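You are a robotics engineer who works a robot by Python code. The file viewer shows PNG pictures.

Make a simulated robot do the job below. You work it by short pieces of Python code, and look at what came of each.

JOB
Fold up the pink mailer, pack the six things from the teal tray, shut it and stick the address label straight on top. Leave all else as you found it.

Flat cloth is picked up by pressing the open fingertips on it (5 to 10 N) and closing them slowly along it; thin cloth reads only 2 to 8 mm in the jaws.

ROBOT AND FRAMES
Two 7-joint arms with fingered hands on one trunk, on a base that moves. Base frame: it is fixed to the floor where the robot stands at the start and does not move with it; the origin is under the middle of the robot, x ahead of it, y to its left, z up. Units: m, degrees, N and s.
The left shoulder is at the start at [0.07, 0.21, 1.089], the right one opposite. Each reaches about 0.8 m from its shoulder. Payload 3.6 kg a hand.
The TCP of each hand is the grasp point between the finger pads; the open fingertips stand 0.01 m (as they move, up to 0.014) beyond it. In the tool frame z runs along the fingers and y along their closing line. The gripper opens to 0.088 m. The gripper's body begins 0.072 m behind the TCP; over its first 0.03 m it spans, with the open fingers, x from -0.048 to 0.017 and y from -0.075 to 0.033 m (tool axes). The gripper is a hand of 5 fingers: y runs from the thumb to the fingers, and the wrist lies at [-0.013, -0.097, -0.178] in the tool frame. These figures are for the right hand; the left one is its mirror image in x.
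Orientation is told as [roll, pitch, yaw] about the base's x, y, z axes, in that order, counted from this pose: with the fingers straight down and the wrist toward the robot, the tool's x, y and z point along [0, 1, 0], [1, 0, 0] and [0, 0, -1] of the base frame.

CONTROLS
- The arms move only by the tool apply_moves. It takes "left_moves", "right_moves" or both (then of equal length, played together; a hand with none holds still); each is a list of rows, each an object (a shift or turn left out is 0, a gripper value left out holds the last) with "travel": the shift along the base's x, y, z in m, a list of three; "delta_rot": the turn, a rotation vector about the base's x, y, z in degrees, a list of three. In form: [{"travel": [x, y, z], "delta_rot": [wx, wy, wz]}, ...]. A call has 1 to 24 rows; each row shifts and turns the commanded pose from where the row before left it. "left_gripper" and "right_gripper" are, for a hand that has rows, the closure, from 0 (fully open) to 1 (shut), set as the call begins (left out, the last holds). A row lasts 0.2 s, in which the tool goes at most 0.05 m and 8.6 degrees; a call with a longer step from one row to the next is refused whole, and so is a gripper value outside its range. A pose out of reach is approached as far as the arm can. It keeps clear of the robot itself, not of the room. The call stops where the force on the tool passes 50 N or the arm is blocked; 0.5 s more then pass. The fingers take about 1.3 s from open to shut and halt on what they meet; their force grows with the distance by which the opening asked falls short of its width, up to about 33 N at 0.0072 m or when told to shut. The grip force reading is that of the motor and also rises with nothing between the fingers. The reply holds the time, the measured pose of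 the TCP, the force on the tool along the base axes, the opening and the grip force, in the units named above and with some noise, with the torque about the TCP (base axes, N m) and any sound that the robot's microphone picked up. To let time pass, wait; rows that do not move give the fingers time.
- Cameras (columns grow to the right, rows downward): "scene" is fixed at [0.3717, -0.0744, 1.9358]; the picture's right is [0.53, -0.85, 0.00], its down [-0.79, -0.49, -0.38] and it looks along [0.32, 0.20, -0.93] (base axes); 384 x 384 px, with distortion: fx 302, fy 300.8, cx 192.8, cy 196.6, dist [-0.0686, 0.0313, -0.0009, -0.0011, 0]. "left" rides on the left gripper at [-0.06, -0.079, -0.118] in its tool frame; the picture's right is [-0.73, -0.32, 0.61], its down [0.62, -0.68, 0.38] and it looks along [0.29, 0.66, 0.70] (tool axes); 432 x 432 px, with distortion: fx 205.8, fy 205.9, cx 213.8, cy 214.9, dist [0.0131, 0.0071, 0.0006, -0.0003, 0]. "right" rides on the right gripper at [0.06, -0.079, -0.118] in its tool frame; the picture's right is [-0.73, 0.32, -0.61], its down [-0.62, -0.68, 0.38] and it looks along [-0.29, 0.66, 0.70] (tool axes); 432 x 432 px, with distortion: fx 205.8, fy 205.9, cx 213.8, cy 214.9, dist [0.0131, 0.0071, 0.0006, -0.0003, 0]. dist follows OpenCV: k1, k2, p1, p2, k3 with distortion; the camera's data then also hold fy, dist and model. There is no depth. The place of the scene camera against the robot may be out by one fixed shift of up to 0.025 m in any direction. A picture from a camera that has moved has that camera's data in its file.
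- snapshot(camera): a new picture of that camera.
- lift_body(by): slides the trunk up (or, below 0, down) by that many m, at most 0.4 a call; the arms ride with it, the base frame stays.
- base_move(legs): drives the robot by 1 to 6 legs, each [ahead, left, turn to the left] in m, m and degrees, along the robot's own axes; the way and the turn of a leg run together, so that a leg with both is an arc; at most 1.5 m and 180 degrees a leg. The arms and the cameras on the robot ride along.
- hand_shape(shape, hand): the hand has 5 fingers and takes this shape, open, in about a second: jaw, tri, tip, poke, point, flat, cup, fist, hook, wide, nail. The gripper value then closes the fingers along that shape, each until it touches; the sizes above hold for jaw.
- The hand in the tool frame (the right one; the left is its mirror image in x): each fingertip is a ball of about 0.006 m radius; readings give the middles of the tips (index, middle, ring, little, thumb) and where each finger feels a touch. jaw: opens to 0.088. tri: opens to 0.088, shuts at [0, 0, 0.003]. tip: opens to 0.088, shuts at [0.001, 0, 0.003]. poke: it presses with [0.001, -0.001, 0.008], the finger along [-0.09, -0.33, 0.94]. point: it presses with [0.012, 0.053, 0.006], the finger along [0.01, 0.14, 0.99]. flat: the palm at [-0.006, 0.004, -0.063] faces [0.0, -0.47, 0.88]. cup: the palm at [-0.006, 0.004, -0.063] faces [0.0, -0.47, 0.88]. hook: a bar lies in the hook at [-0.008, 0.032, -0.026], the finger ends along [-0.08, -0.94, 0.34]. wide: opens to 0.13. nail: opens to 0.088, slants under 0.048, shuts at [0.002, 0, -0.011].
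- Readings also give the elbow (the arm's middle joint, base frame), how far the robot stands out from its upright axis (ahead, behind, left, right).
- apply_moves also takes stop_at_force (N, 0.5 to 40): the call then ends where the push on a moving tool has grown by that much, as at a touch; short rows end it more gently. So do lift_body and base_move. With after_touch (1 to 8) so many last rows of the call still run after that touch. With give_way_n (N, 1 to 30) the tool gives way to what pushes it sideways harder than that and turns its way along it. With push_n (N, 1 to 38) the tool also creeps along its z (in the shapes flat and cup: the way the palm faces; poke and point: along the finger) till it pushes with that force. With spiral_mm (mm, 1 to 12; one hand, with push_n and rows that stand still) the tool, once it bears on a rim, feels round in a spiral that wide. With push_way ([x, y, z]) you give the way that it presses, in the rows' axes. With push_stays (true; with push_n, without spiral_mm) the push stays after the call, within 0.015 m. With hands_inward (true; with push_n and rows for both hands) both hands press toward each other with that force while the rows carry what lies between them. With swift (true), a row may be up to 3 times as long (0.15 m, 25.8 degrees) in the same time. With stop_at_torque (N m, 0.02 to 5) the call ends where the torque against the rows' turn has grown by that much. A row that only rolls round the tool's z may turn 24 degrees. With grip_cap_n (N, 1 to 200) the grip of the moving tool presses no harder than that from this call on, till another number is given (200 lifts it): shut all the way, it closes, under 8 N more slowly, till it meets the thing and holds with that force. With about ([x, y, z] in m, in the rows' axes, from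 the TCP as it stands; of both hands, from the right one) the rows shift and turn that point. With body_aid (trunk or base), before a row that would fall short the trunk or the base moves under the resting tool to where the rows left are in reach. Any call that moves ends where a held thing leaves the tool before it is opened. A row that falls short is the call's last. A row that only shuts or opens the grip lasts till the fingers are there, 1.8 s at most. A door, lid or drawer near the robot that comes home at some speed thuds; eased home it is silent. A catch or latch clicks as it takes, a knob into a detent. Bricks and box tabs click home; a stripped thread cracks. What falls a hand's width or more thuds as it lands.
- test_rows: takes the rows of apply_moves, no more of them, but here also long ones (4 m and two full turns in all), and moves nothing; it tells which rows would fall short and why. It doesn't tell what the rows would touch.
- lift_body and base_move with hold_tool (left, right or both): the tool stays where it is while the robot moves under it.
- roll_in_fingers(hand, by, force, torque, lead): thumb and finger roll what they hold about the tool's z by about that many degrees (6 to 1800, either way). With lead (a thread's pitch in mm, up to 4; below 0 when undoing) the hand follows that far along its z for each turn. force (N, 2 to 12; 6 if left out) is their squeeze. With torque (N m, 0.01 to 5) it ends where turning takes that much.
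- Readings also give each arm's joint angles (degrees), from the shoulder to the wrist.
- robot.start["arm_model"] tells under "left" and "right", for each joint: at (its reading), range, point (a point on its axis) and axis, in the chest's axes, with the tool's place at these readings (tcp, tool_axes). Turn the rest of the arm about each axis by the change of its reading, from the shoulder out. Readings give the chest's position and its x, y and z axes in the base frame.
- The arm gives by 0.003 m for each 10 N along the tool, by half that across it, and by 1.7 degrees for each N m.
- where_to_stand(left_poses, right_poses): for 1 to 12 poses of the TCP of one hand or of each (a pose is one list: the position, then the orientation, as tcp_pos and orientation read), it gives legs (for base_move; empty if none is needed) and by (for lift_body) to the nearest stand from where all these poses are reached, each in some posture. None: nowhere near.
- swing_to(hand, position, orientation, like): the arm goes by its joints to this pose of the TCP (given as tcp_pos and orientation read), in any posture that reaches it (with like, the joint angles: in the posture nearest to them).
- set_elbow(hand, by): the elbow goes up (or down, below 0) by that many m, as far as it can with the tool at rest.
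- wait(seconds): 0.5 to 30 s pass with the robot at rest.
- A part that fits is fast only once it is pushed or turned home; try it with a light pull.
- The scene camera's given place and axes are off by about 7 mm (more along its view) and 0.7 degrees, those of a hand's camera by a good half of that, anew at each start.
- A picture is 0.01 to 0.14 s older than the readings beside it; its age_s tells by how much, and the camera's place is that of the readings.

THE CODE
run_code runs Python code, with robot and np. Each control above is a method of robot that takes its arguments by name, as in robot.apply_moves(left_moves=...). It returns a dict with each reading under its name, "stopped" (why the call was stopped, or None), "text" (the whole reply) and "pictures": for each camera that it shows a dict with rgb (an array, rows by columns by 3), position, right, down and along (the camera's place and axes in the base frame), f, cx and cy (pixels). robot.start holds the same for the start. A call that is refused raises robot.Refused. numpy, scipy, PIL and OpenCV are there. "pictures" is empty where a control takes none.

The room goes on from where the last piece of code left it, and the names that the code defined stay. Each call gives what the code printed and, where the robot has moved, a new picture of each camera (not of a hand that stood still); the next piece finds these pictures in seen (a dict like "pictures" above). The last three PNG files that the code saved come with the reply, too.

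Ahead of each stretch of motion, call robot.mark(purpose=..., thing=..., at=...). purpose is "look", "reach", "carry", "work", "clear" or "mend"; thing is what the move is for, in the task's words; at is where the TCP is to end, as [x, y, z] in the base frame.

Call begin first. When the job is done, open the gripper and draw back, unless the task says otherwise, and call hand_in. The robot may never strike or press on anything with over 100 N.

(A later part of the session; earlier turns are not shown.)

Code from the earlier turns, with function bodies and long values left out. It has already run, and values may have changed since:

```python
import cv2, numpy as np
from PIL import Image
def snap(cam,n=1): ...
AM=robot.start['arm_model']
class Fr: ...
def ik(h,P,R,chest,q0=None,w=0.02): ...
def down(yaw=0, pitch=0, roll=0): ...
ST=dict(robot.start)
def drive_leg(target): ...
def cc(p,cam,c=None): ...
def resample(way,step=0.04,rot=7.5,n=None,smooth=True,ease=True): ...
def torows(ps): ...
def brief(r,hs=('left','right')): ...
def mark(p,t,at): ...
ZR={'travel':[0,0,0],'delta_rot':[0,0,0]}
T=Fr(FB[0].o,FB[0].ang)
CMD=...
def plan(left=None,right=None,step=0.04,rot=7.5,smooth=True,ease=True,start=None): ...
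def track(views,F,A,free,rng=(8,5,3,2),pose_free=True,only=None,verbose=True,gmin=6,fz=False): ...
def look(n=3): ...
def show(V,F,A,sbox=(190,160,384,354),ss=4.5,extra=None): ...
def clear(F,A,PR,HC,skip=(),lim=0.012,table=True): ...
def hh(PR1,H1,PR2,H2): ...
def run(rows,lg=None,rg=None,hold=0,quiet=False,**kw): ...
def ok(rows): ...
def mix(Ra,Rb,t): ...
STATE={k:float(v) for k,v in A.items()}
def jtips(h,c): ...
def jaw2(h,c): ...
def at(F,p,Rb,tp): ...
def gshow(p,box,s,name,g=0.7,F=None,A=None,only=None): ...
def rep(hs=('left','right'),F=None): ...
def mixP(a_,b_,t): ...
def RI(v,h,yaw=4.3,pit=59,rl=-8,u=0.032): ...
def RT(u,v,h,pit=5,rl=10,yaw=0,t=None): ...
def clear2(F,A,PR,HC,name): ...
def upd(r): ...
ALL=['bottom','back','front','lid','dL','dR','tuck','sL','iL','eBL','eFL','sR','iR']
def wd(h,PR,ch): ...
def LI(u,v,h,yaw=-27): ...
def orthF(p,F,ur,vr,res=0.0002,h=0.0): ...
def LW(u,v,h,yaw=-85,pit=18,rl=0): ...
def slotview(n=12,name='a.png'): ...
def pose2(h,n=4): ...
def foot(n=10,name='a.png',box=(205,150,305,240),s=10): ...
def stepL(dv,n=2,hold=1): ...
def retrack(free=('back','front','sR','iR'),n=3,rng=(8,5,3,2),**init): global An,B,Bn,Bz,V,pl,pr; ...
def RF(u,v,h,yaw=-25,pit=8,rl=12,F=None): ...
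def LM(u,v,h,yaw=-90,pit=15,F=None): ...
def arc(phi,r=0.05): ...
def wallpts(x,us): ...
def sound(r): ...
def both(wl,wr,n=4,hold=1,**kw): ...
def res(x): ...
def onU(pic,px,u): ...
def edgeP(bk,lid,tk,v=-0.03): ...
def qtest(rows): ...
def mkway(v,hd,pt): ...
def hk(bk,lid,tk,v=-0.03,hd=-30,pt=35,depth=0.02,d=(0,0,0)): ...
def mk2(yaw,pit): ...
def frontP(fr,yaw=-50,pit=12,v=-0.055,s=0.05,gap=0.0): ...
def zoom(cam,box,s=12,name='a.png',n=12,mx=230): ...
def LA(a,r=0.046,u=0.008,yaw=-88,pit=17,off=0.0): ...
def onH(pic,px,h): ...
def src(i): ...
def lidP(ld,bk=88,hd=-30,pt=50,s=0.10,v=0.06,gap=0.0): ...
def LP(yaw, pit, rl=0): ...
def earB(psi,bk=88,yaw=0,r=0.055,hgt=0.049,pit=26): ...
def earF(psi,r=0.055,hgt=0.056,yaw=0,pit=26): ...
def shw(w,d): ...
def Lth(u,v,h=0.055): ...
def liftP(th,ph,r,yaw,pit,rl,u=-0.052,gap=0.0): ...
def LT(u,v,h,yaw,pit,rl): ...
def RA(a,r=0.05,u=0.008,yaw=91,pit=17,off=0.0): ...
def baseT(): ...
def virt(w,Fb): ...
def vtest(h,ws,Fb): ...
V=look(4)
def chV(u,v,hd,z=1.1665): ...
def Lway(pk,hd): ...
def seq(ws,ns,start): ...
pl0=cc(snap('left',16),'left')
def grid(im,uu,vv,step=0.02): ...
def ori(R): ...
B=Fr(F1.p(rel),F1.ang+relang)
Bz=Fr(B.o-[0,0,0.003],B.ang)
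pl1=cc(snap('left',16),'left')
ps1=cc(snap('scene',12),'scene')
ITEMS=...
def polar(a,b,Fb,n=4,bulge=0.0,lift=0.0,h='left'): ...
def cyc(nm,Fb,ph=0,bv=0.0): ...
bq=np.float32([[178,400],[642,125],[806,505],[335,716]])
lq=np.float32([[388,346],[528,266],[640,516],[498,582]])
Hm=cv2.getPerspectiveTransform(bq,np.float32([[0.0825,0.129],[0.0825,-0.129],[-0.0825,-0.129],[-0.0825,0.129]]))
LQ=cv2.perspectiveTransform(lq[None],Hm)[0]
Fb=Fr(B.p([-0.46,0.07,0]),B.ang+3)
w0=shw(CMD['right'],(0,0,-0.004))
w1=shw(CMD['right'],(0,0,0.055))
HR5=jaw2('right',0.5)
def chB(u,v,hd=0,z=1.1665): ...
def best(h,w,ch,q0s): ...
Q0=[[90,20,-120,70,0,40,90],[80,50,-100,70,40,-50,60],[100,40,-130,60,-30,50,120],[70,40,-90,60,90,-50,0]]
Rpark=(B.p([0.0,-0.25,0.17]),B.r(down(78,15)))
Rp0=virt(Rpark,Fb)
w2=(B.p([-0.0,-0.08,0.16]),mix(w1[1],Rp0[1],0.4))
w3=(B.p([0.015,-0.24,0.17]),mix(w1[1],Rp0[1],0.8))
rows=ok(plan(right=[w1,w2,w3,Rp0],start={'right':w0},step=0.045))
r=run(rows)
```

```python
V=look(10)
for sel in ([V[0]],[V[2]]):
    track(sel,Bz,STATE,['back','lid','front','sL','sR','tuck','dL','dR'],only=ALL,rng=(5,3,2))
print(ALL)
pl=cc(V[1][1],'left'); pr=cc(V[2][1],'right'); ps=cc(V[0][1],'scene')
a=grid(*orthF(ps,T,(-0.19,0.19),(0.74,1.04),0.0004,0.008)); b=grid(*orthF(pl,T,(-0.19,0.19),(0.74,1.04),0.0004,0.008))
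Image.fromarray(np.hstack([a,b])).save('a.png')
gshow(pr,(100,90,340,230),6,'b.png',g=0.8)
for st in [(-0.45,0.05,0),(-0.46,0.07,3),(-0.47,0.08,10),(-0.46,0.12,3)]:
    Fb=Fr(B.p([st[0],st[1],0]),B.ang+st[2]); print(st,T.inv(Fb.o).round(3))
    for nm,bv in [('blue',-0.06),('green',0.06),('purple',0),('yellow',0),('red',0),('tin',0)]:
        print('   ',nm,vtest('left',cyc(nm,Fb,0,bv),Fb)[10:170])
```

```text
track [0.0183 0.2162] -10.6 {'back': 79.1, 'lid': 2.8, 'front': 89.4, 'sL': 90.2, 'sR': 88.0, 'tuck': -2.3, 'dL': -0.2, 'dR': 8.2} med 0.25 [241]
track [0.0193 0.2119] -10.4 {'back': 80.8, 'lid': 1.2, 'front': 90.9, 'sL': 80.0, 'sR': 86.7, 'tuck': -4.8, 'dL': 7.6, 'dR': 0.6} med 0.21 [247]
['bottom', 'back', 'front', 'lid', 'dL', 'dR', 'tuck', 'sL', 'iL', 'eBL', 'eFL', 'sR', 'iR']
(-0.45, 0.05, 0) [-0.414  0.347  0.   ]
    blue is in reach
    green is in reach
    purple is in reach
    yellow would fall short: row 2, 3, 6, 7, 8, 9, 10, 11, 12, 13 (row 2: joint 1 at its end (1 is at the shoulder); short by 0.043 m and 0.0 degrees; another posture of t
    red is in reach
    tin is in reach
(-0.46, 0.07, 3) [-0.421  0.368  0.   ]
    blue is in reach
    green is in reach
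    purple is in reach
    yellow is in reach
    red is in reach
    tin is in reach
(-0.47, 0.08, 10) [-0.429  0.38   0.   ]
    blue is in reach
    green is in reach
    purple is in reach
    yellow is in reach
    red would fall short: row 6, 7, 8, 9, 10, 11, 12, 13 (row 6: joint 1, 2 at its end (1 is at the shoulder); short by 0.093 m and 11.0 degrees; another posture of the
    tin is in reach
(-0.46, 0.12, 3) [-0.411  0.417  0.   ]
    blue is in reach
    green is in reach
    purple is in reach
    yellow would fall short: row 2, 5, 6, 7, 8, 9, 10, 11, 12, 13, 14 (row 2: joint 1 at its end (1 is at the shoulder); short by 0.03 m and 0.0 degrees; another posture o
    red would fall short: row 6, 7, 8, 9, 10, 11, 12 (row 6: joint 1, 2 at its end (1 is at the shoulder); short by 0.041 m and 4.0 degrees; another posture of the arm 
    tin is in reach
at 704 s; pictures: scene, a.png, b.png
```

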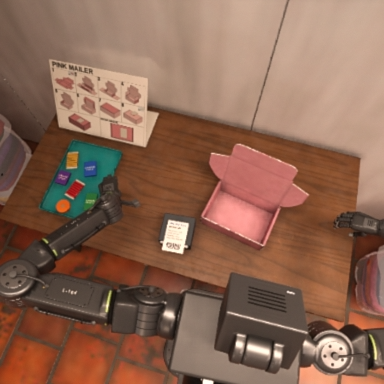

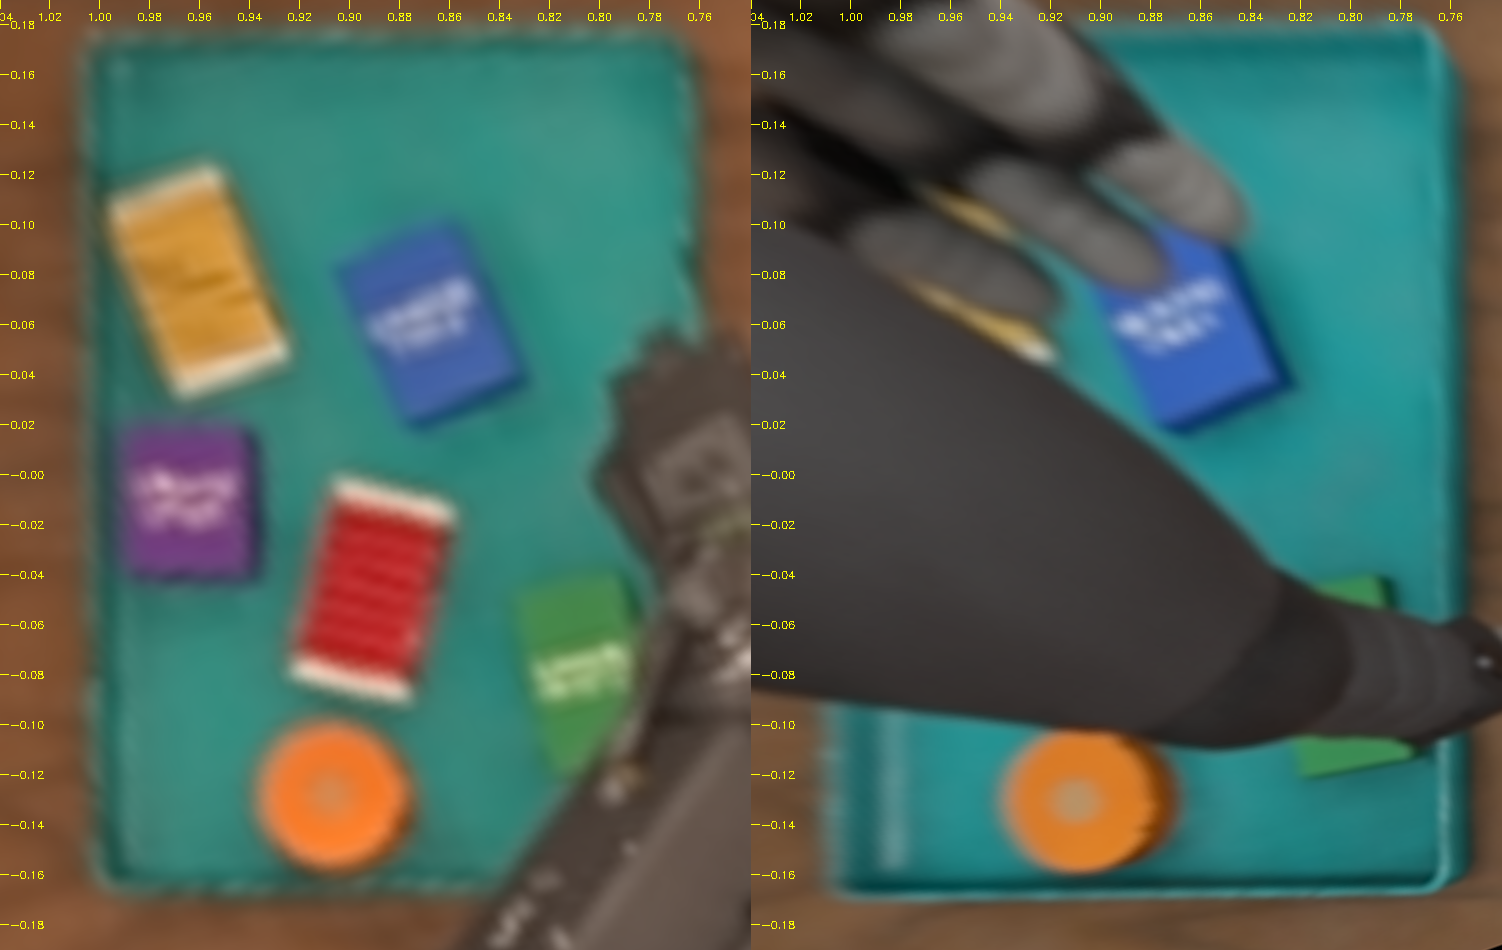

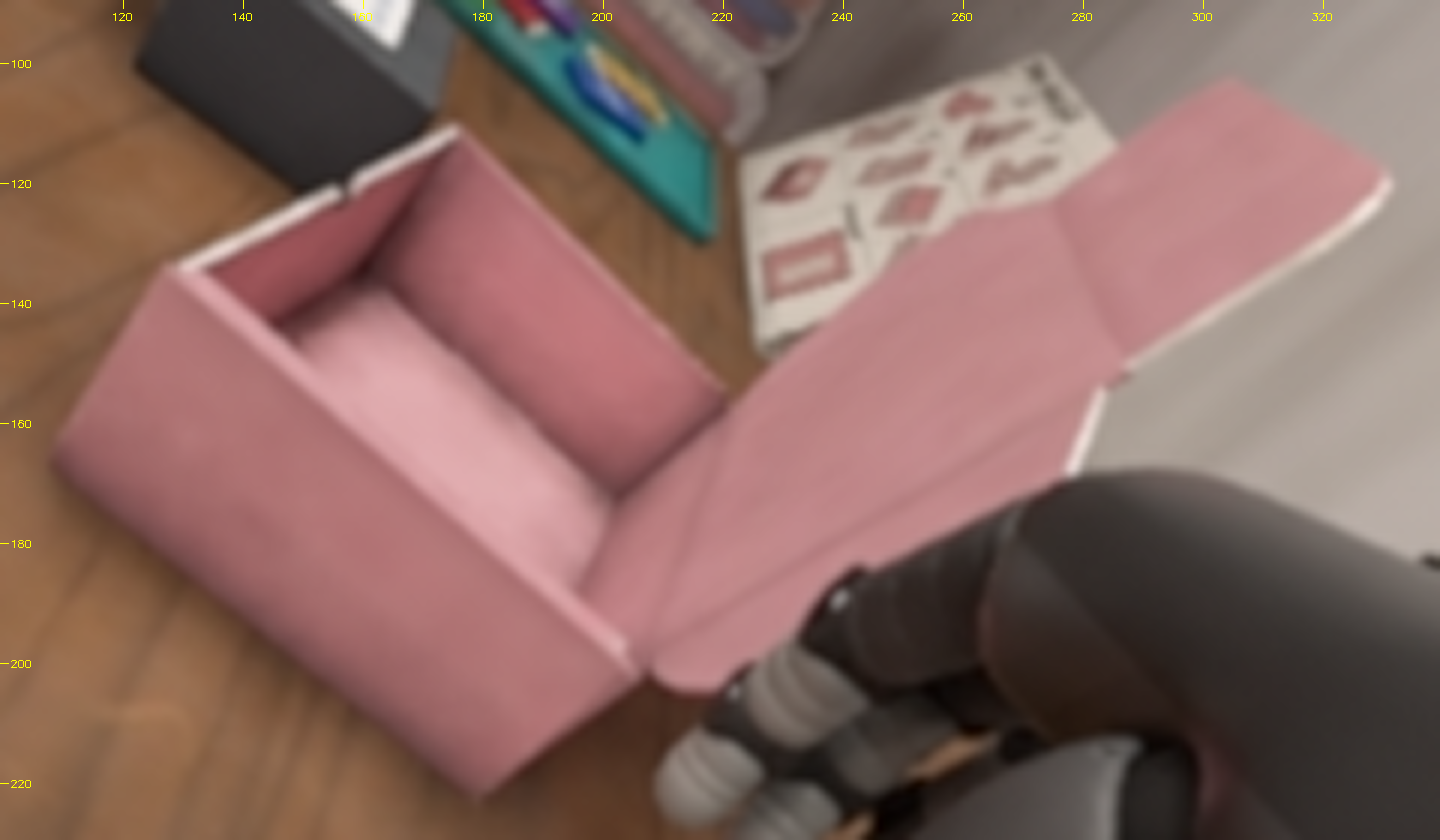

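```python
Fb=Fr(B.p([-0.46,0.07,0]),B.ang+3); leg=drive_leg(Fb); print(leg)
F1=baseT()
mark('reach','things in the teal tray',Fb.p(F1.inv(CMD['left'][0])))
r=upd(robot.base_move(legs=[leg])); brief(r); print(ST['robot x, y, heading'],sound(r))
for h in('left','right'): CMD[h]=pose2(h)
F2=baseT(); print(T.inv(F2.o),F2.ang-T.ang, T.inv(CMD['left'][0]))
V=look(10); pl2=cc(V[1][1],'left'); pr2=cc(V[2][1],'right'); ps=cc(V[0][1],'scene')
gshow(pl2,None,2,'a.png',g=0.8); gshow(pr2,None,2,'b.png',g=0.8)
```

```text
[0.024047052680409988, 0.1988275819474334, -12.57948191688606]
t 706.3 stopped: None
  left [0.6732, 0.517, 0.9531] [0.2, -9.9, 36.5] F [0.0, 0.5, -0.2] M [-0.05, 0.04, 0.0] open 0.066 grip 0.0 q [30.8, 102.4, -48.9, 128.7, 36.6, -54.0, 84.4]
  right [0.8046, -0.2596, 0.9539] [0.0, -14.8, 83.6] F [-0.7, 0.2, -0.5] M [0.03, 0.0, 0.02] open 0.0486 grip 0.1 q [105.2, 82.9, -118.6, 96.0, -35.8, 59.9, 96.1]
[0.3134, 0.0118, 8.6] []
[-0.4225  0.3745  0.    ] -7.607761155561162 [0.0635 0.7594 0.1685]
at 706 s; pictures: scene, right, left, a.png, b.png
```

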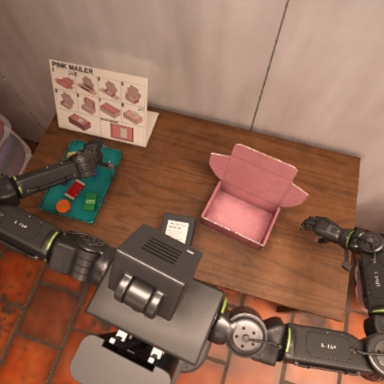

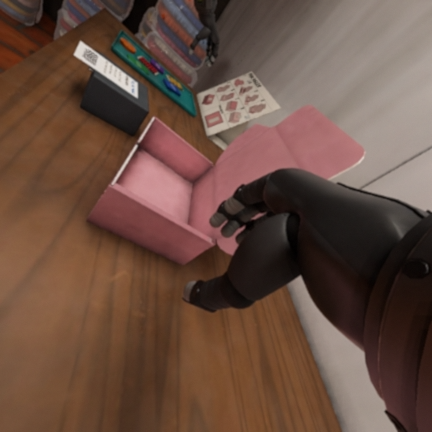

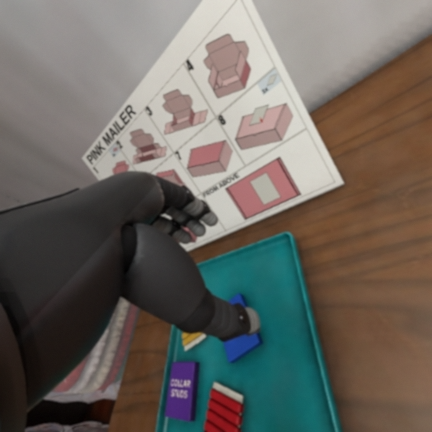

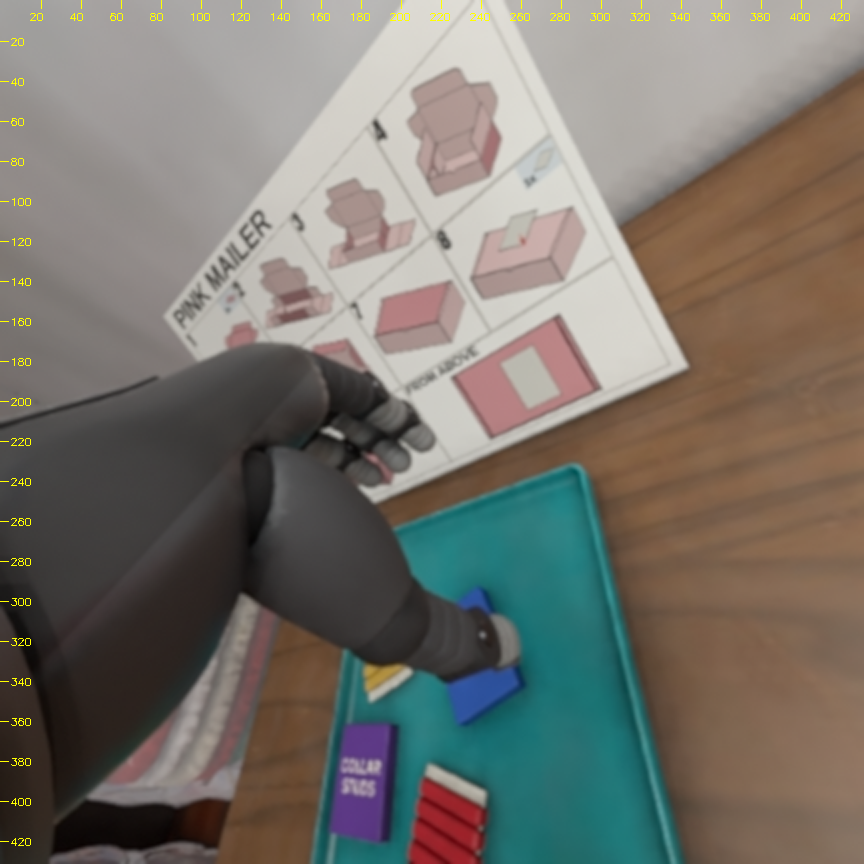

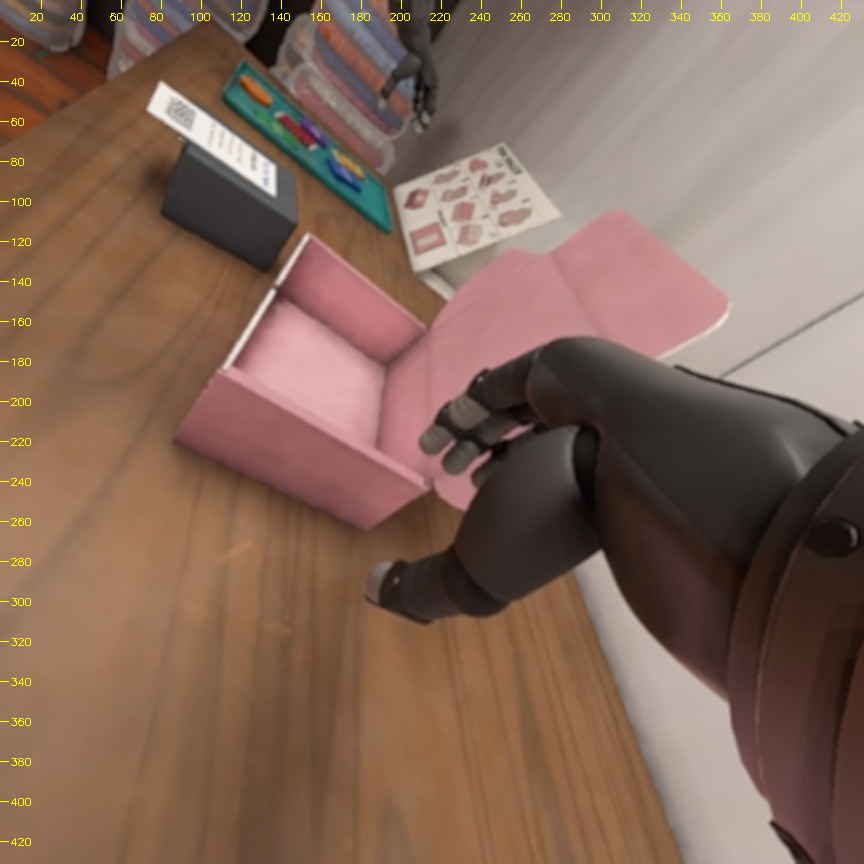

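```python
b=grid(*orthF(pl2,T,(-0.10,0.14),(0.80,1.02),0.0003,0.008)); a=grid(*orthF(ps1,T,(-0.10,0.14),(0.80,1.02),0.0003,0.008))
Image.fromarray(np.hstack([a,b])).save('a.png')
gshow(pl2,(150,280,280,432),7,'b.png',g=0.7)
print(T.inv(pl2['position']),T.inv(pl1['position']),T.inv(pl0['position']))
```

```text
[-0.0003  0.6737  0.2689] [-0.1027  0.5559  0.2699] [-0.3264  0.2915  0.282 ]
at 706 s; pictures: a.png, b.png
```

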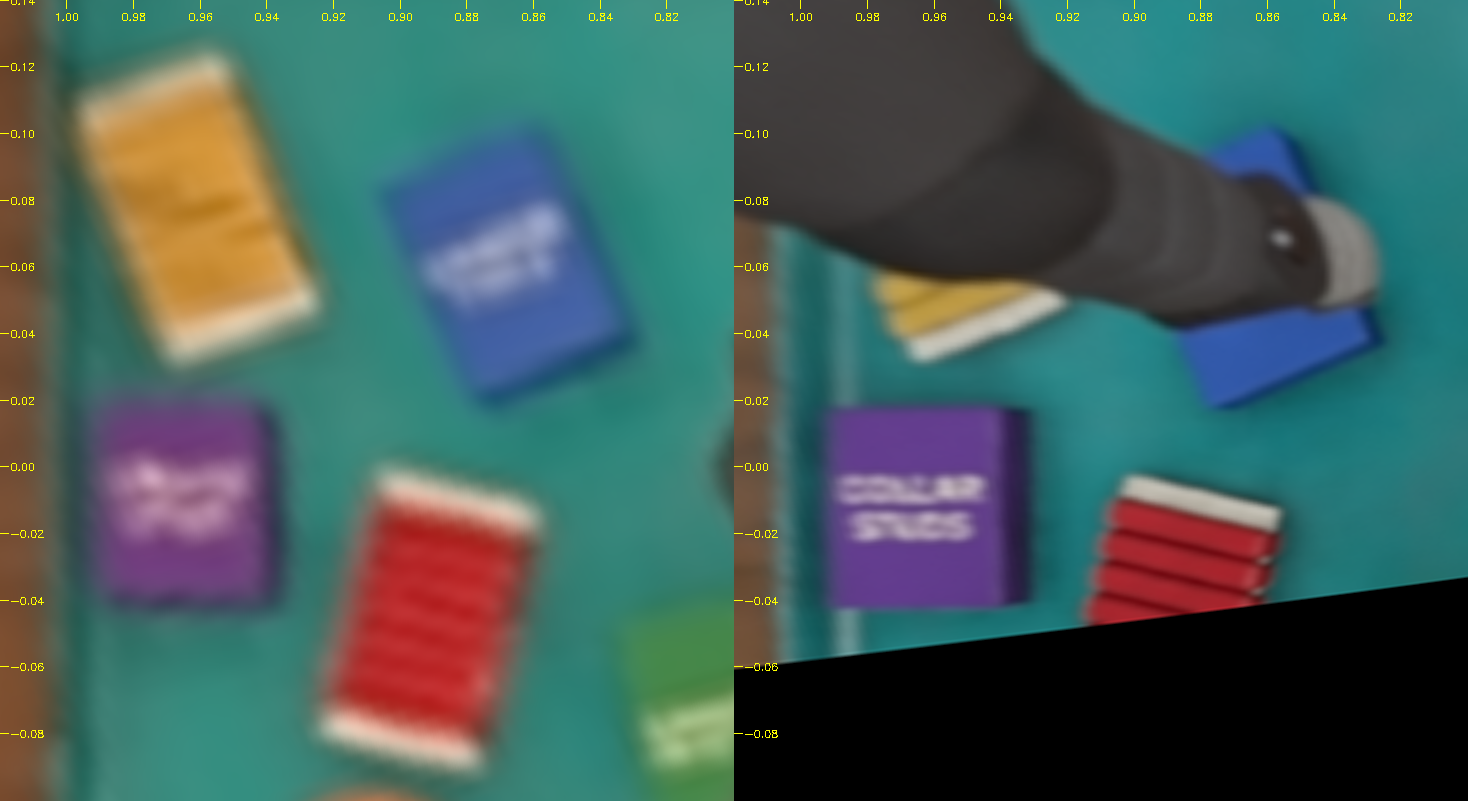

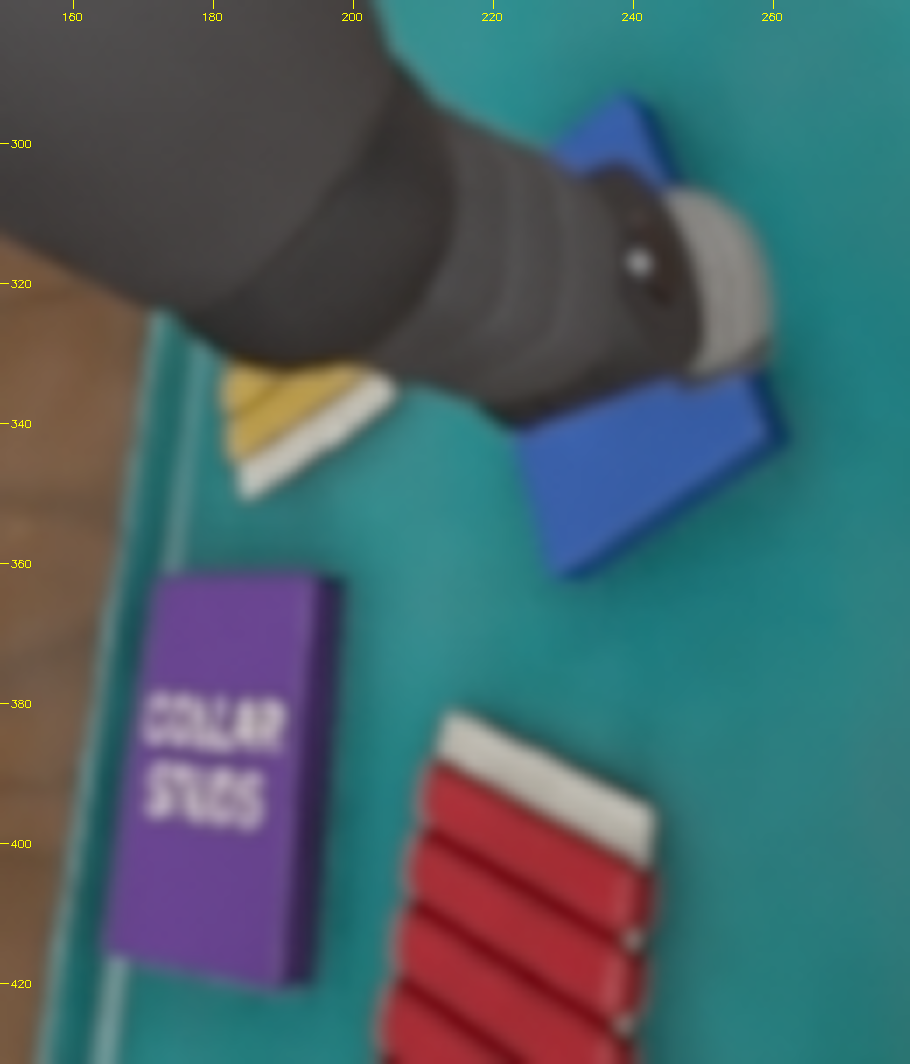

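```python
print(ST['left_fingertips'],ST['right_fingertips'])
ITEMS.update({'blue':((0.060,0.867),24.4),'purple':((-0.012,0.9655),0)})
def gp(nm,h,pit=1.0):
    (u,v),y=ITEMS[nm]; return (T.p([u,v,h]),T.r(down(y,pit)))
a=gp('blue',0.085); a=(a[0]+T.R@[0,-0.012,0],a[1]); g=gp('blue',0.024)
rows=ok(plan(left=[a,g],step=0.04))
mark('reach','blue pack',gp('blue',0.010)[0])
r=run(rows,lg=0.04); print(r['left_fingertips'])
p_=cc(snap('left',8),'left'); rep(('left',),T)
Image.fromarray(grid(*orthF(p_,T,(-0.02,0.14),(0.79,0.95),0.0002,0.008))).save('a.png')
```

```text
[[-0.0054, 0.0398, 0.0029], [0.0083, 0.0393, 0.0035], [0.0234, 0.0401, 0.0002], [0.0356, 0.0405, -0.0122], [-0.0002, -0.0408, 0.0033]] [[0.0042, 0.0297, 0.004], [-0.0092, 0.0302, 0.0042], [-0.0236, 0.0301, 0.0001], [-0.0357, 0.0316, -0.0099], [-0.0003, -0.0311, 0.0031]]
TEST 6 rows: every row is in reach
left fingertips at the last pose, as now bent (base frame): [[0.672, 0.641, 0.807], [0.663, 0.652, 0.807], [0.655, 0.663, 0.81], [0.646, 0.673, 0.822], [0.609, 0.594, 0.805]]
t 708.0 stopped: None
  left [0.6391, 0.6175, 0.8074] [0.0, -1.0, 40.4] F [0.0, 0.6, 0.5] M [0.01, 0.0, 0.02] open 0.0806 grip 0.1 q [21.8, 92.7, -59.3, 99.5, 36.5, -31.8, 78.9]
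  | left joints allow a turn about the tool's z of: [10.0, -60.0]
  err left [-0.3 -0.6  0.5] [-0.2 -0.  -0.3]
[[-0.0042, 0.0474, 0.0032], [0.0082, 0.0481, 0.0033], [0.0228, 0.0481, 0.0007], [0.0374, 0.0467, -0.0159], [-0.0002, -0.0489, 0.0022]]
left F [0.2 0.6 0.5] tips [[0.1045, 0.8821, 0.0221], [0.1001, 0.8937, 0.022], [0.0941, 0.907, 0.0245], [0.015, 0.8463, 0.0215]]
    touch [None, None, None, None, None]
at 708 s; pictures: scene, left, a.png
```

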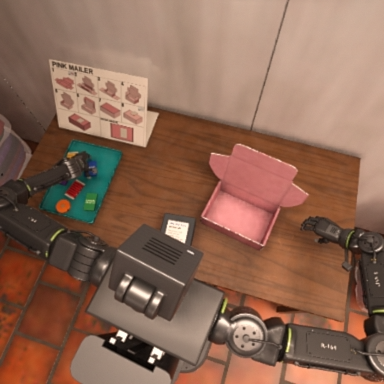

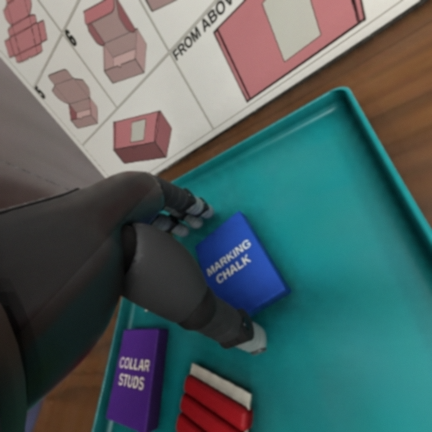

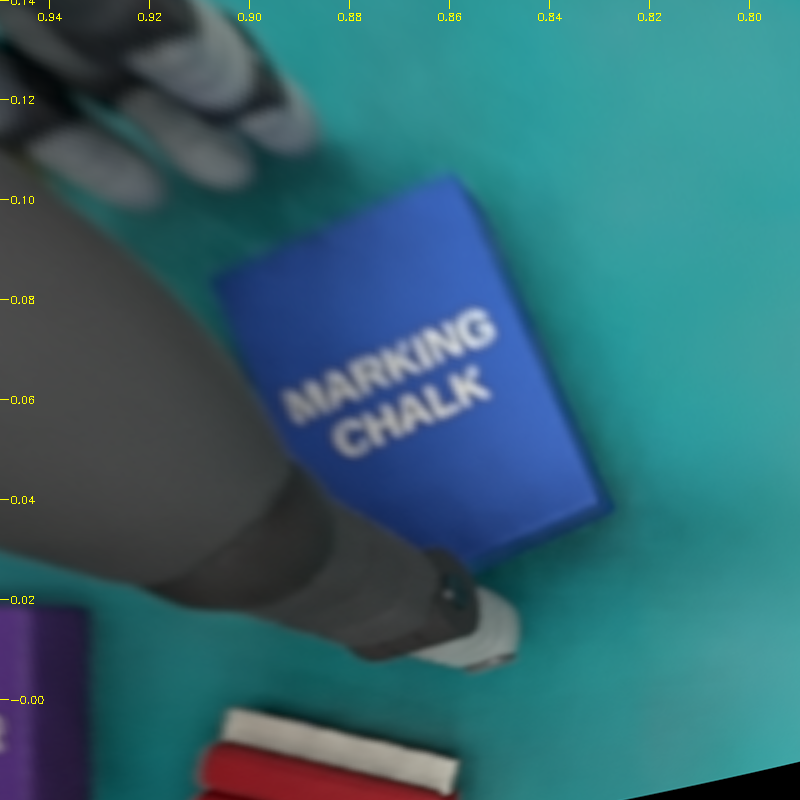

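```python
ITEMS['blue']=((0.0618,0.8678),24.4)
ws=[CMD['left'],gp('blue',0.017),gp('blue',0.013),gp('blue',0.010),gp('blue',0.0075),gp('blue',0.005)]
r=run({'left':torows(ws)},stop_at_force=2.0); rep(('left',),T); print(T.inv(pose2('left')[0]))
```

```text
t 709.7 stopped: stopped in row 5 (left hand): the force on the tool changed by as much as was asked; the commanded pose now lies on the row's line, as far along as the tool got
  left [0.6411, 0.6187, 0.7938] [0.0, -1.0, 40.4] F [0.5, -0.6, -0.1] M [-0.03, 0.02, -0.01] open 0.0806 grip 0.0 q [21.3, 90.6, -59.6, 97.4, 34.4, -31.3, 79.9]
  | left joints allow a turn about the tool's z of: [10.0, -60.0]
  | stopped in row 5 (left hand): the force on the tool changed by as much as was asked; the commanded pose now lies on the row's line, as far along as the tool got
  err left [0. 0. 0.] [0. 0. 0.]
left F [ 0.3 -0.7 -0.1] tips [[0.1058, 0.8824, 0.0066], [0.1018, 0.8952, 0.0071], [0.0953, 0.9073, 0.009], [0.0164, 0.8465, 0.0059]]
    touch [None, None, None, None, None]
[0.0608 0.8667 0.0089]
at 710 s; pictures: scene, left
```

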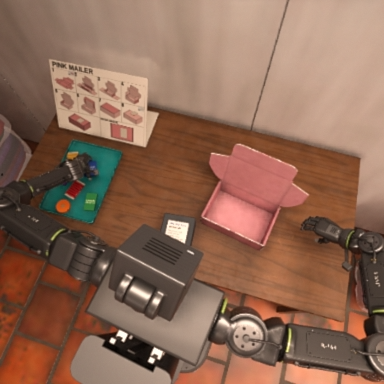

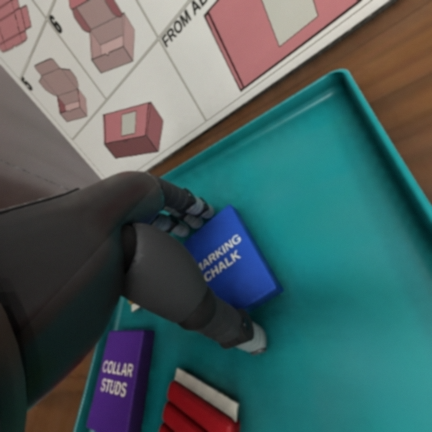

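```python
r=run({'left':[ZR]},lg=1.0,grip_cap_n=8); rep(('left',),T); print(sound(r))
CMD['left']=pose2('left')
def carry(g,p,Fb,hup=0.075,hbox=0.112):
    a=(g[0]+[0,0,0.03],g[1]); a2=(np.r_[g[0][:2],T.o[2]+hup],g[1]); b=(np.r_[p[0][:2],T.o[2]+hbox],p[1])
    m=polar(a2,b,Fb,5,0.02,0.035)
    b2=(np.r_[p[0][:2],T.o[2]+hbox-0.02],p[1]); 
    return [a]+m+[b2]
Fb=baseT()
p=(B.p([0.0,-0.060,0.022]),B.r(down(0,1)))
W=carry(CMD['left'],p,Fb)+[p]
HLc=jaw2('left',0.2)
def chk(W,start,HC=HLc):
    for w in resample([start]+W,0.045,8):
        X=T.inv(w[0]+HC[0]@w[1].T); 
        print(T.inv(w[0]).round(3),clear(Bz,STATE,w,HC,lim=0.02,skip=('eFL','eBL','eBR','eFR','bottom'),table=False),hh(w,HC,CMD['right'],HR5)[0])
chk(W,CMD['left']); rows=plan(left=W,step=0.045,rot=8); print(qtest(rows))
```

```text
t 711.5 stopped: None
  left [0.641, 0.6201, 0.7944] [0.0, -0.8, 40.4] F [-0.5, -1.5, 4.9] M [-0.08, 0.05, -0.02] open 0.0722 grip 8.6 q [21.3, 90.6, -59.6, 97.1, 35.2, -31.1, 79.1]
  | left_mean force: [-0.11, -0.08, 1.13]
  | left_touch: [[-0.0051, 0.0354, 0.0019], [0.0088, 0.0353, 0.0051], [0.023, 0.034, 0.0002], -, [-0.0025, -0.0391, 0.0039]]
  | right_mean force: [-0.03, -0.06, 0.03]
  | left joints allow a turn about the tool's z of: [10.0, -60.0]
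  err left [-1.2 -0.6 -0.2] [-0.1  0.1  0.1]
left F [-0.9 -1.3  4.9] tips [[0.0985, 0.8782, 0.0039], [0.0898, 0.8907, 0.0059], [0.0854, 0.903, 0.0095], [0.0238, 0.849, 0.0047]]
    touch [[0.0938, 0.8764, 0.0074], [0.0881, 0.889, 0.0042], [0.081, 0.9014, 0.009], None, [0.0249, 0.8481, 0.0043]]
[]
[0.059 0.866 0.009] {} 741
[0.059 0.866 0.03 ] {} 740
[0.075 0.851 0.064] {} 726
[0.102 0.822 0.081] {} 700
[0.129 0.79  0.093] {} 673
[0.153 0.756 0.102] {} 644
[0.173 0.718 0.109] {} 612
[0.189 0.678 0.114] {} 578
[0.201 0.637 0.119] {} 542
[0.21  0.594 0.123] {} 505
[0.214 0.551 0.127] {} 467
[0.212 0.508 0.129] {} 427
[0.204 0.466 0.129] {} 386
[0.195 0.423 0.13 ] {} 345
[0.184 0.381 0.13 ] {'dL': (-10, 'tb')} 304
[0.169 0.341 0.129] {'lid': (11, 'tb'), 'tuck': (17, 'palm'), 'dL': (-9, 'palm')} 263
[0.148 0.303 0.128] {'lid': (-13, 'palm'), 'tuck': (2, 'palm'), 'dL': (-13, 'palm')} 223
[0.123 0.268 0.125] {'lid': (-11, 'palm'), 'tuck': (11, 'palm'), 'dL': (-7, 'f3p')} 186
[0.096 0.234 0.121] {'lid': (-9, 'f1p')} 151
[0.065 0.204 0.116] {'lid': (1, 'f1m')} 122
[0.033 0.176 0.109] {} 102
[0.008 0.156 0.087] {} 98
[0.008 0.156 0.044] {} 101
[0.008 0.156 0.022] {} 106
every row is in reach
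at 712 s; pictures: scene, left
```

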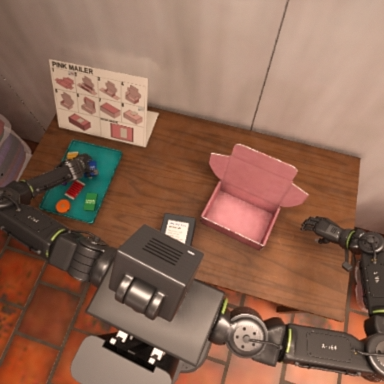

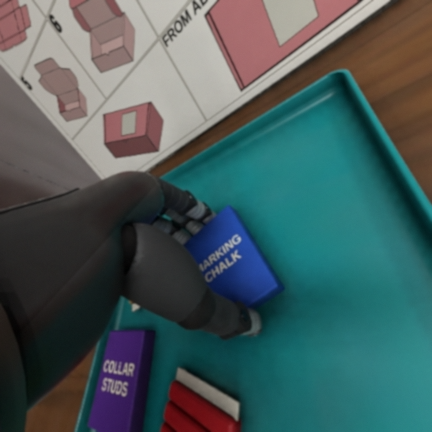

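```python
def viaP(g,p,um=0.075):
    G=T.inv(g[0]); Pb=B.inv(p[0])
    pts=[g[0]+[0,0,0.028],T.p([G[0]*0.65+um*0.35,G[1]-0.08,0.085]),T.p([um,0.60,0.12]),B.p([Pb[0]*0.5,0.24,0.122]),B.p([Pb[0],Pb[1]+0.035,0.112]),B.p([Pb[0],Pb[1],0.075])]
    L=np.r_[0,np.cumsum(np.linalg.norm(np.diff(pts,axis=0),axis=1))]; f=np.clip(L/L[4],0,1)
    return [(P_,mix(g[1],p[1],t)) for P_,t in zip(pts,f)]
W=viaP(CMD['left'],p)+[p]
def chk(W,start,HC=HLc,verbose=False):
    out={}; mh=1e9
    for w in resample([start]+W,0.02,5):
        for k,v_ in clear(Bz,STATE,w,HC,lim=0.03,skip=('eFL','eBL','eBR','eFR','bottom'),table=False).items():
            if k not in out or v_[0]<out[k][0]: out[k]=v_
        mh=min(mh,hh(w,HC,CMD['right'],HR5)[0])
    print(out,'other hand',mh)
chk(W,CMD['left']); rows=plan(left=W,step=0.045,rot=8); print(len(rows['left']),qtest(rows))
```

```text
{} other hand 99
20 every row is in reach
at 712 s; pictures: scene
```

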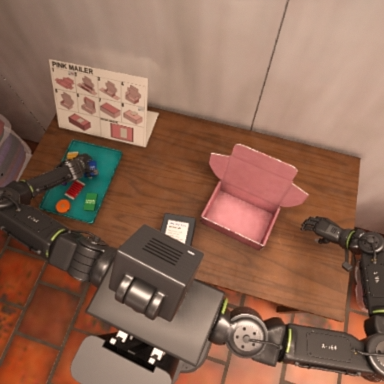

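```python
p=(B.p([0.0,-0.060,0.0105]),B.r(down(0,1)))
def carry_rows(p,um=0.075):
    W=viaP(CMD['left'],p,um)+[(p[0]+[0,0,0.012],p[1])]
    rows=plan(left=W,step=0.045,rot=8); rows['left']+=torows([W[-1],(p[0]+[0,0,0.004],p[1]),p]); return rows,W
rows,W=carry_rows(p); ok(rows)
mark('carry','blue pack',p[0])
r=run(rows); print(sound(r)); rep(('left',))
V=look(4); gshow(cc(V[1][1],'left'),None,2,'a.png',0.8,Bz,STATE,['bottom','sR','back'])
```

```text
TEST 22 rows: every row is in reach
left fingertips at the last pose, as now bent (base frame): [[0.83, -0.077, 0.791], [0.827, -0.063, 0.793], [0.825, -0.049, 0.796], [0.83, -0.036, 0.81], [0.75, -0.081, 0.792]]
t 717.1 stopped: None
  left [0.7887, -0.0746, 0.7944] [0.1, -1.1, 5.6] F [0.4, 0.1, 0.3] M [-0.02, -0.03, -0.03] open 0.0721 grip 8.1 q [68.6, -6.7, -104.2, 82.4, 31.0, -80.2, 99.4]
  | left_touch: [[-0.005, 0.0348, -0.0012], [0.0087, 0.0338, 0.0035], [0.0232, 0.0343, 0.0005], -, [-0.0001, -0.0361, 0.0006]]
  | left joints allow a turn about the tool's z of: [70.0, -30.0]
  err left [1.8 4.  0. ] [ 0.  -0.1  0.2]
[]
left F [0.4 0.1 0.3] tips [[0.0435, -0.061, 0.0059], [0.0398, -0.0464, 0.0078], [0.0408, -0.0334, 0.0115], [-0.0375, -0.0559, 0.0063]]
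    touch [[0.037, -0.061, 0.0124], [0.036, -0.0473, 0.0077], [0.0364, -0.0328, 0.0107], None, [-0.0339, -0.0564, 0.0093]]
at 717 s; pictures: scene, left, a.png
```

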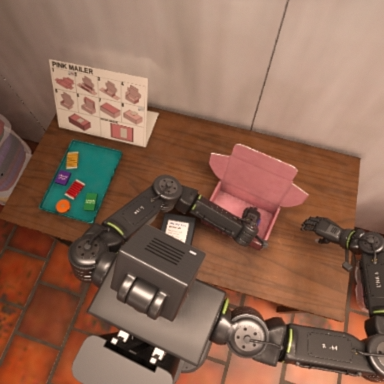

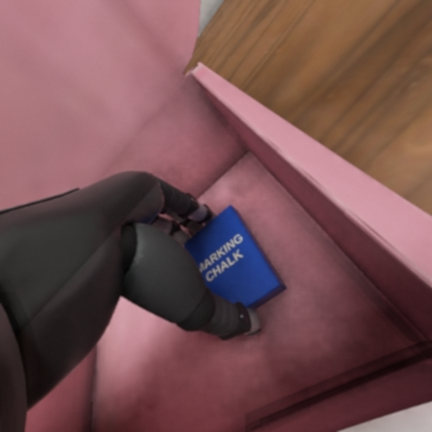

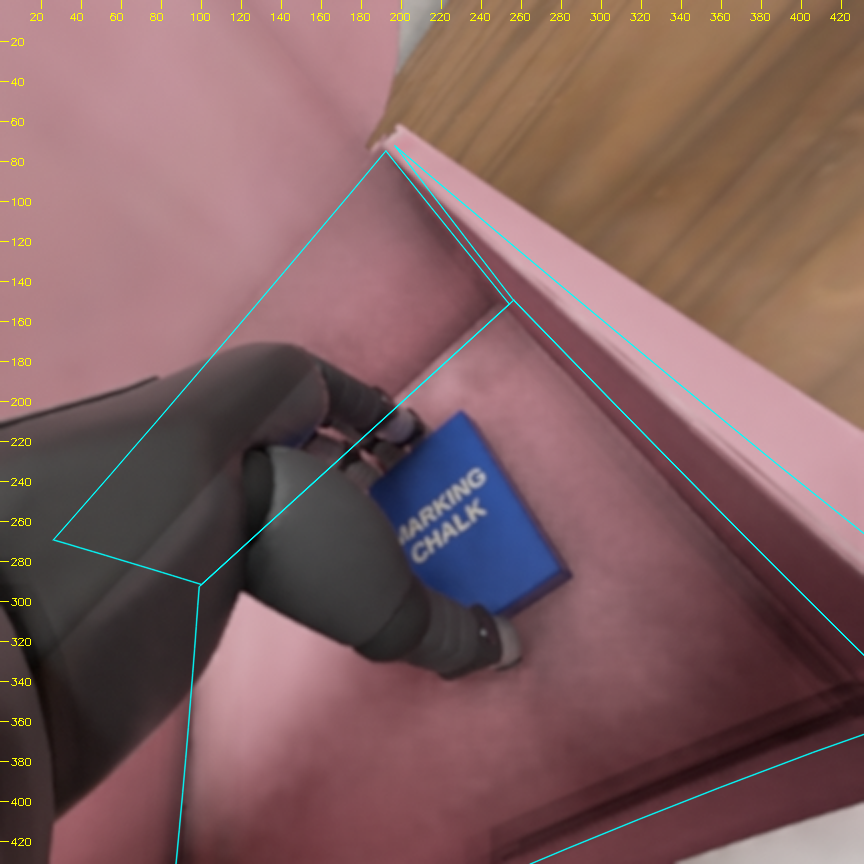

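```python
print('elbow',T.inv(ST['left_elbow']))
ps=cc(snap('scene',24),'scene'); Image.fromarray(grid(*orthF(ps,T,(-0.17,0.03),(0.76,0.96),0.00025,0.008))).save('b.png')
ITEMS['green']=((-0.0805,0.805),12)
def back_way(nm,hov=0.024,um=0.075):
    g=gp(nm,hov); W=viaP(gp(nm,0.02),CMD['left'],um)[::-1]; return W+[g]
def release(lg):
    r=run({'left':[ZR]},lg=lg,quiet=True); print('open',r['left_opening'],sound(r),r['left_wrist_force']); return r
W=back_way('green'); chk(W,CMD['left'],jaw2('left',0)); rows=plan(left=W,step=0.045,rot=8); print(len(rows['left']),qtest(rows))
```

```text
elbow [-0.057   0.4743  0.2651]
{'back': (26, 'f1'), 'front': (24, 't0')} other hand 99
20 every row is in reach
at 717 s; pictures: scene, b.png
```

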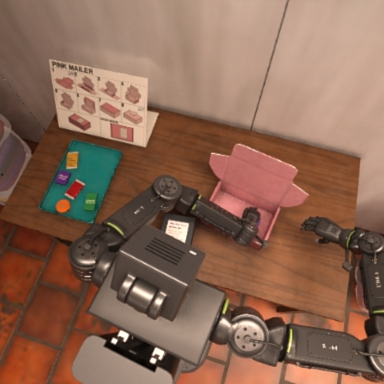

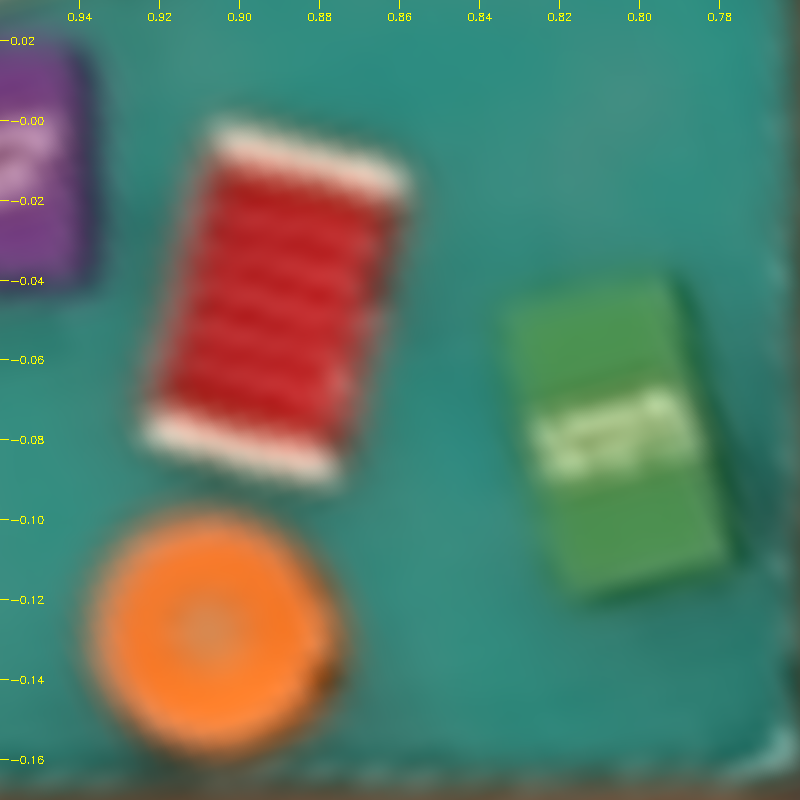

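```python
ITEMS['green']=((-0.0795,0.8055),13.3)
r=run({'left':[{'travel':[0,0,-0.002],'delta_rot':[0,0,0]}]},quiet=True); print(r['left_wrist_force'])
mark('clear','blue pack',CMD['left'][0]+[0,0,0.07])
release(0.0)
W=back_way('green'); rows=ok(plan(left=W,step=0.045,rot=8))
mark('reach','green pack',gp('green',0.009)[0])
r=run(rows); print(sound(r)); rep(('left',),T)
def hovlook(nm,h=0.008,half=0.07):
    global p_
    p_=cc(snap('left',8),'left'); (u,v),y=ITEMS[nm]
    im,uu,vv=orthF(p_,T,(u-half,u+half),(v-half,v+half),0.00018,h); c=grid(im,uu,vv,0.01)
    P,R=pose2('left'); 
    for t in T.inv(P+np.array(ST['left_fingertips'])@R.T):
        cv2.circle(c,(int((vv[0]-t[1])/0.00018),int((uu[0]-t[0])/0.00018)),int(0.006/0.00018),(255,0,255),1,cv2.LINE_AA)
    Image.fromarray(c).save('a.png')
hovlook('green')
```

```text
[0.2, -0.6, 0.7]
open 0.0787 [] [0.3, -0.2, -0.5]
TEST 20 rows: every row is in reach
left fingertips at the last pose, as now bent (base frame): [[0.57, 0.544, 0.808], [0.564, 0.556, 0.807], [0.558, 0.569, 0.81], [0.549, 0.579, 0.826], [0.481, 0.499, 0.807]]
t 728.6 stopped: None
  left [0.528, 0.5226, 0.8113] [0.4, -1.3, 29.5] F [0.7, 1.4, 0.0] M [0.0, -0.02, 0.0] open 0.0787 grip 0.1 q [94.0, 118.8, -131.9, 126.1, 23.9, -35.4, 63.2]
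  | left joints allow a turn about the tool's z of: [20.0, -50.0]
  err left [6.5 0.8 2. ] [ 0.4 -0.2  0.1]
[]
left F [1.1 1.1 0. ] tips [[-0.0243, 0.8111, 0.0248], [-0.0266, 0.8253, 0.0245], [-0.0283, 0.839, 0.0274], [-0.1214, 0.7927, 0.0234]]
    touch [None, None, None, None, None]
at 739 s; pictures: scene, left, a.png
```

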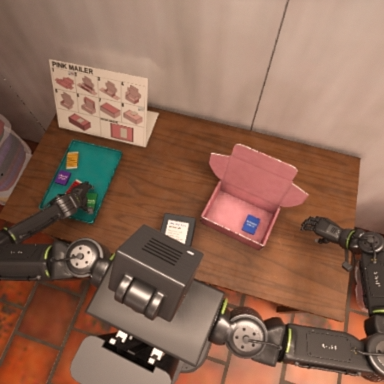

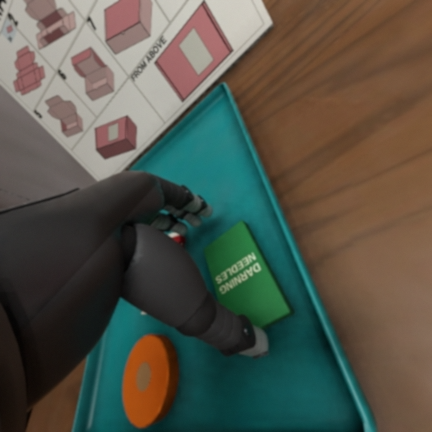

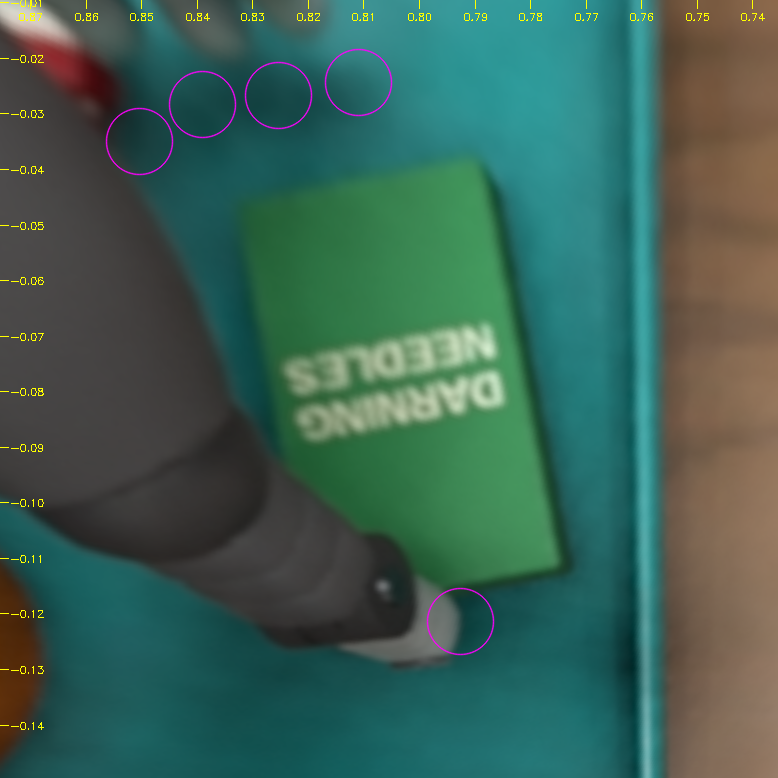

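```python
def grab(nm,h=0.0088,cap=8,hmid=0.016):
    cur=pose2('left'); ws=[cur,gp(nm,hmid),gp(nm,h+0.002),gp(nm,h)]
    CMD['left']=cur
    r=run({'left':torows(ws)},quiet=True,hold=0); rep(('left',),T)
    return r
def shut(cap=8):
    r=run({'left':[ZR]},lg=1.0,grip_cap_n=cap,quiet=True); print('open',r['left_opening'],'grip',r['left_finger_force'],sound(r)); rep(('left',),T); CMD['left']=pose2('left'); return r
ITEMS['green']=((-0.0785,0.8035),12)
r=grab('green'); hovlook('green',0.006)
```

```text
left F [-0.5 -0.2  0.3] tips [[-0.033, 0.812, 0.0072], [-0.035, 0.8263, 0.0068], [-0.0363, 0.84, 0.0096], [-0.1305, 0.7962, 0.0066]]
    touch [None, [-0.0319, 0.8254, -0.0002], None, None, None]
at 754 s; pictures: scene, left, a.png
```

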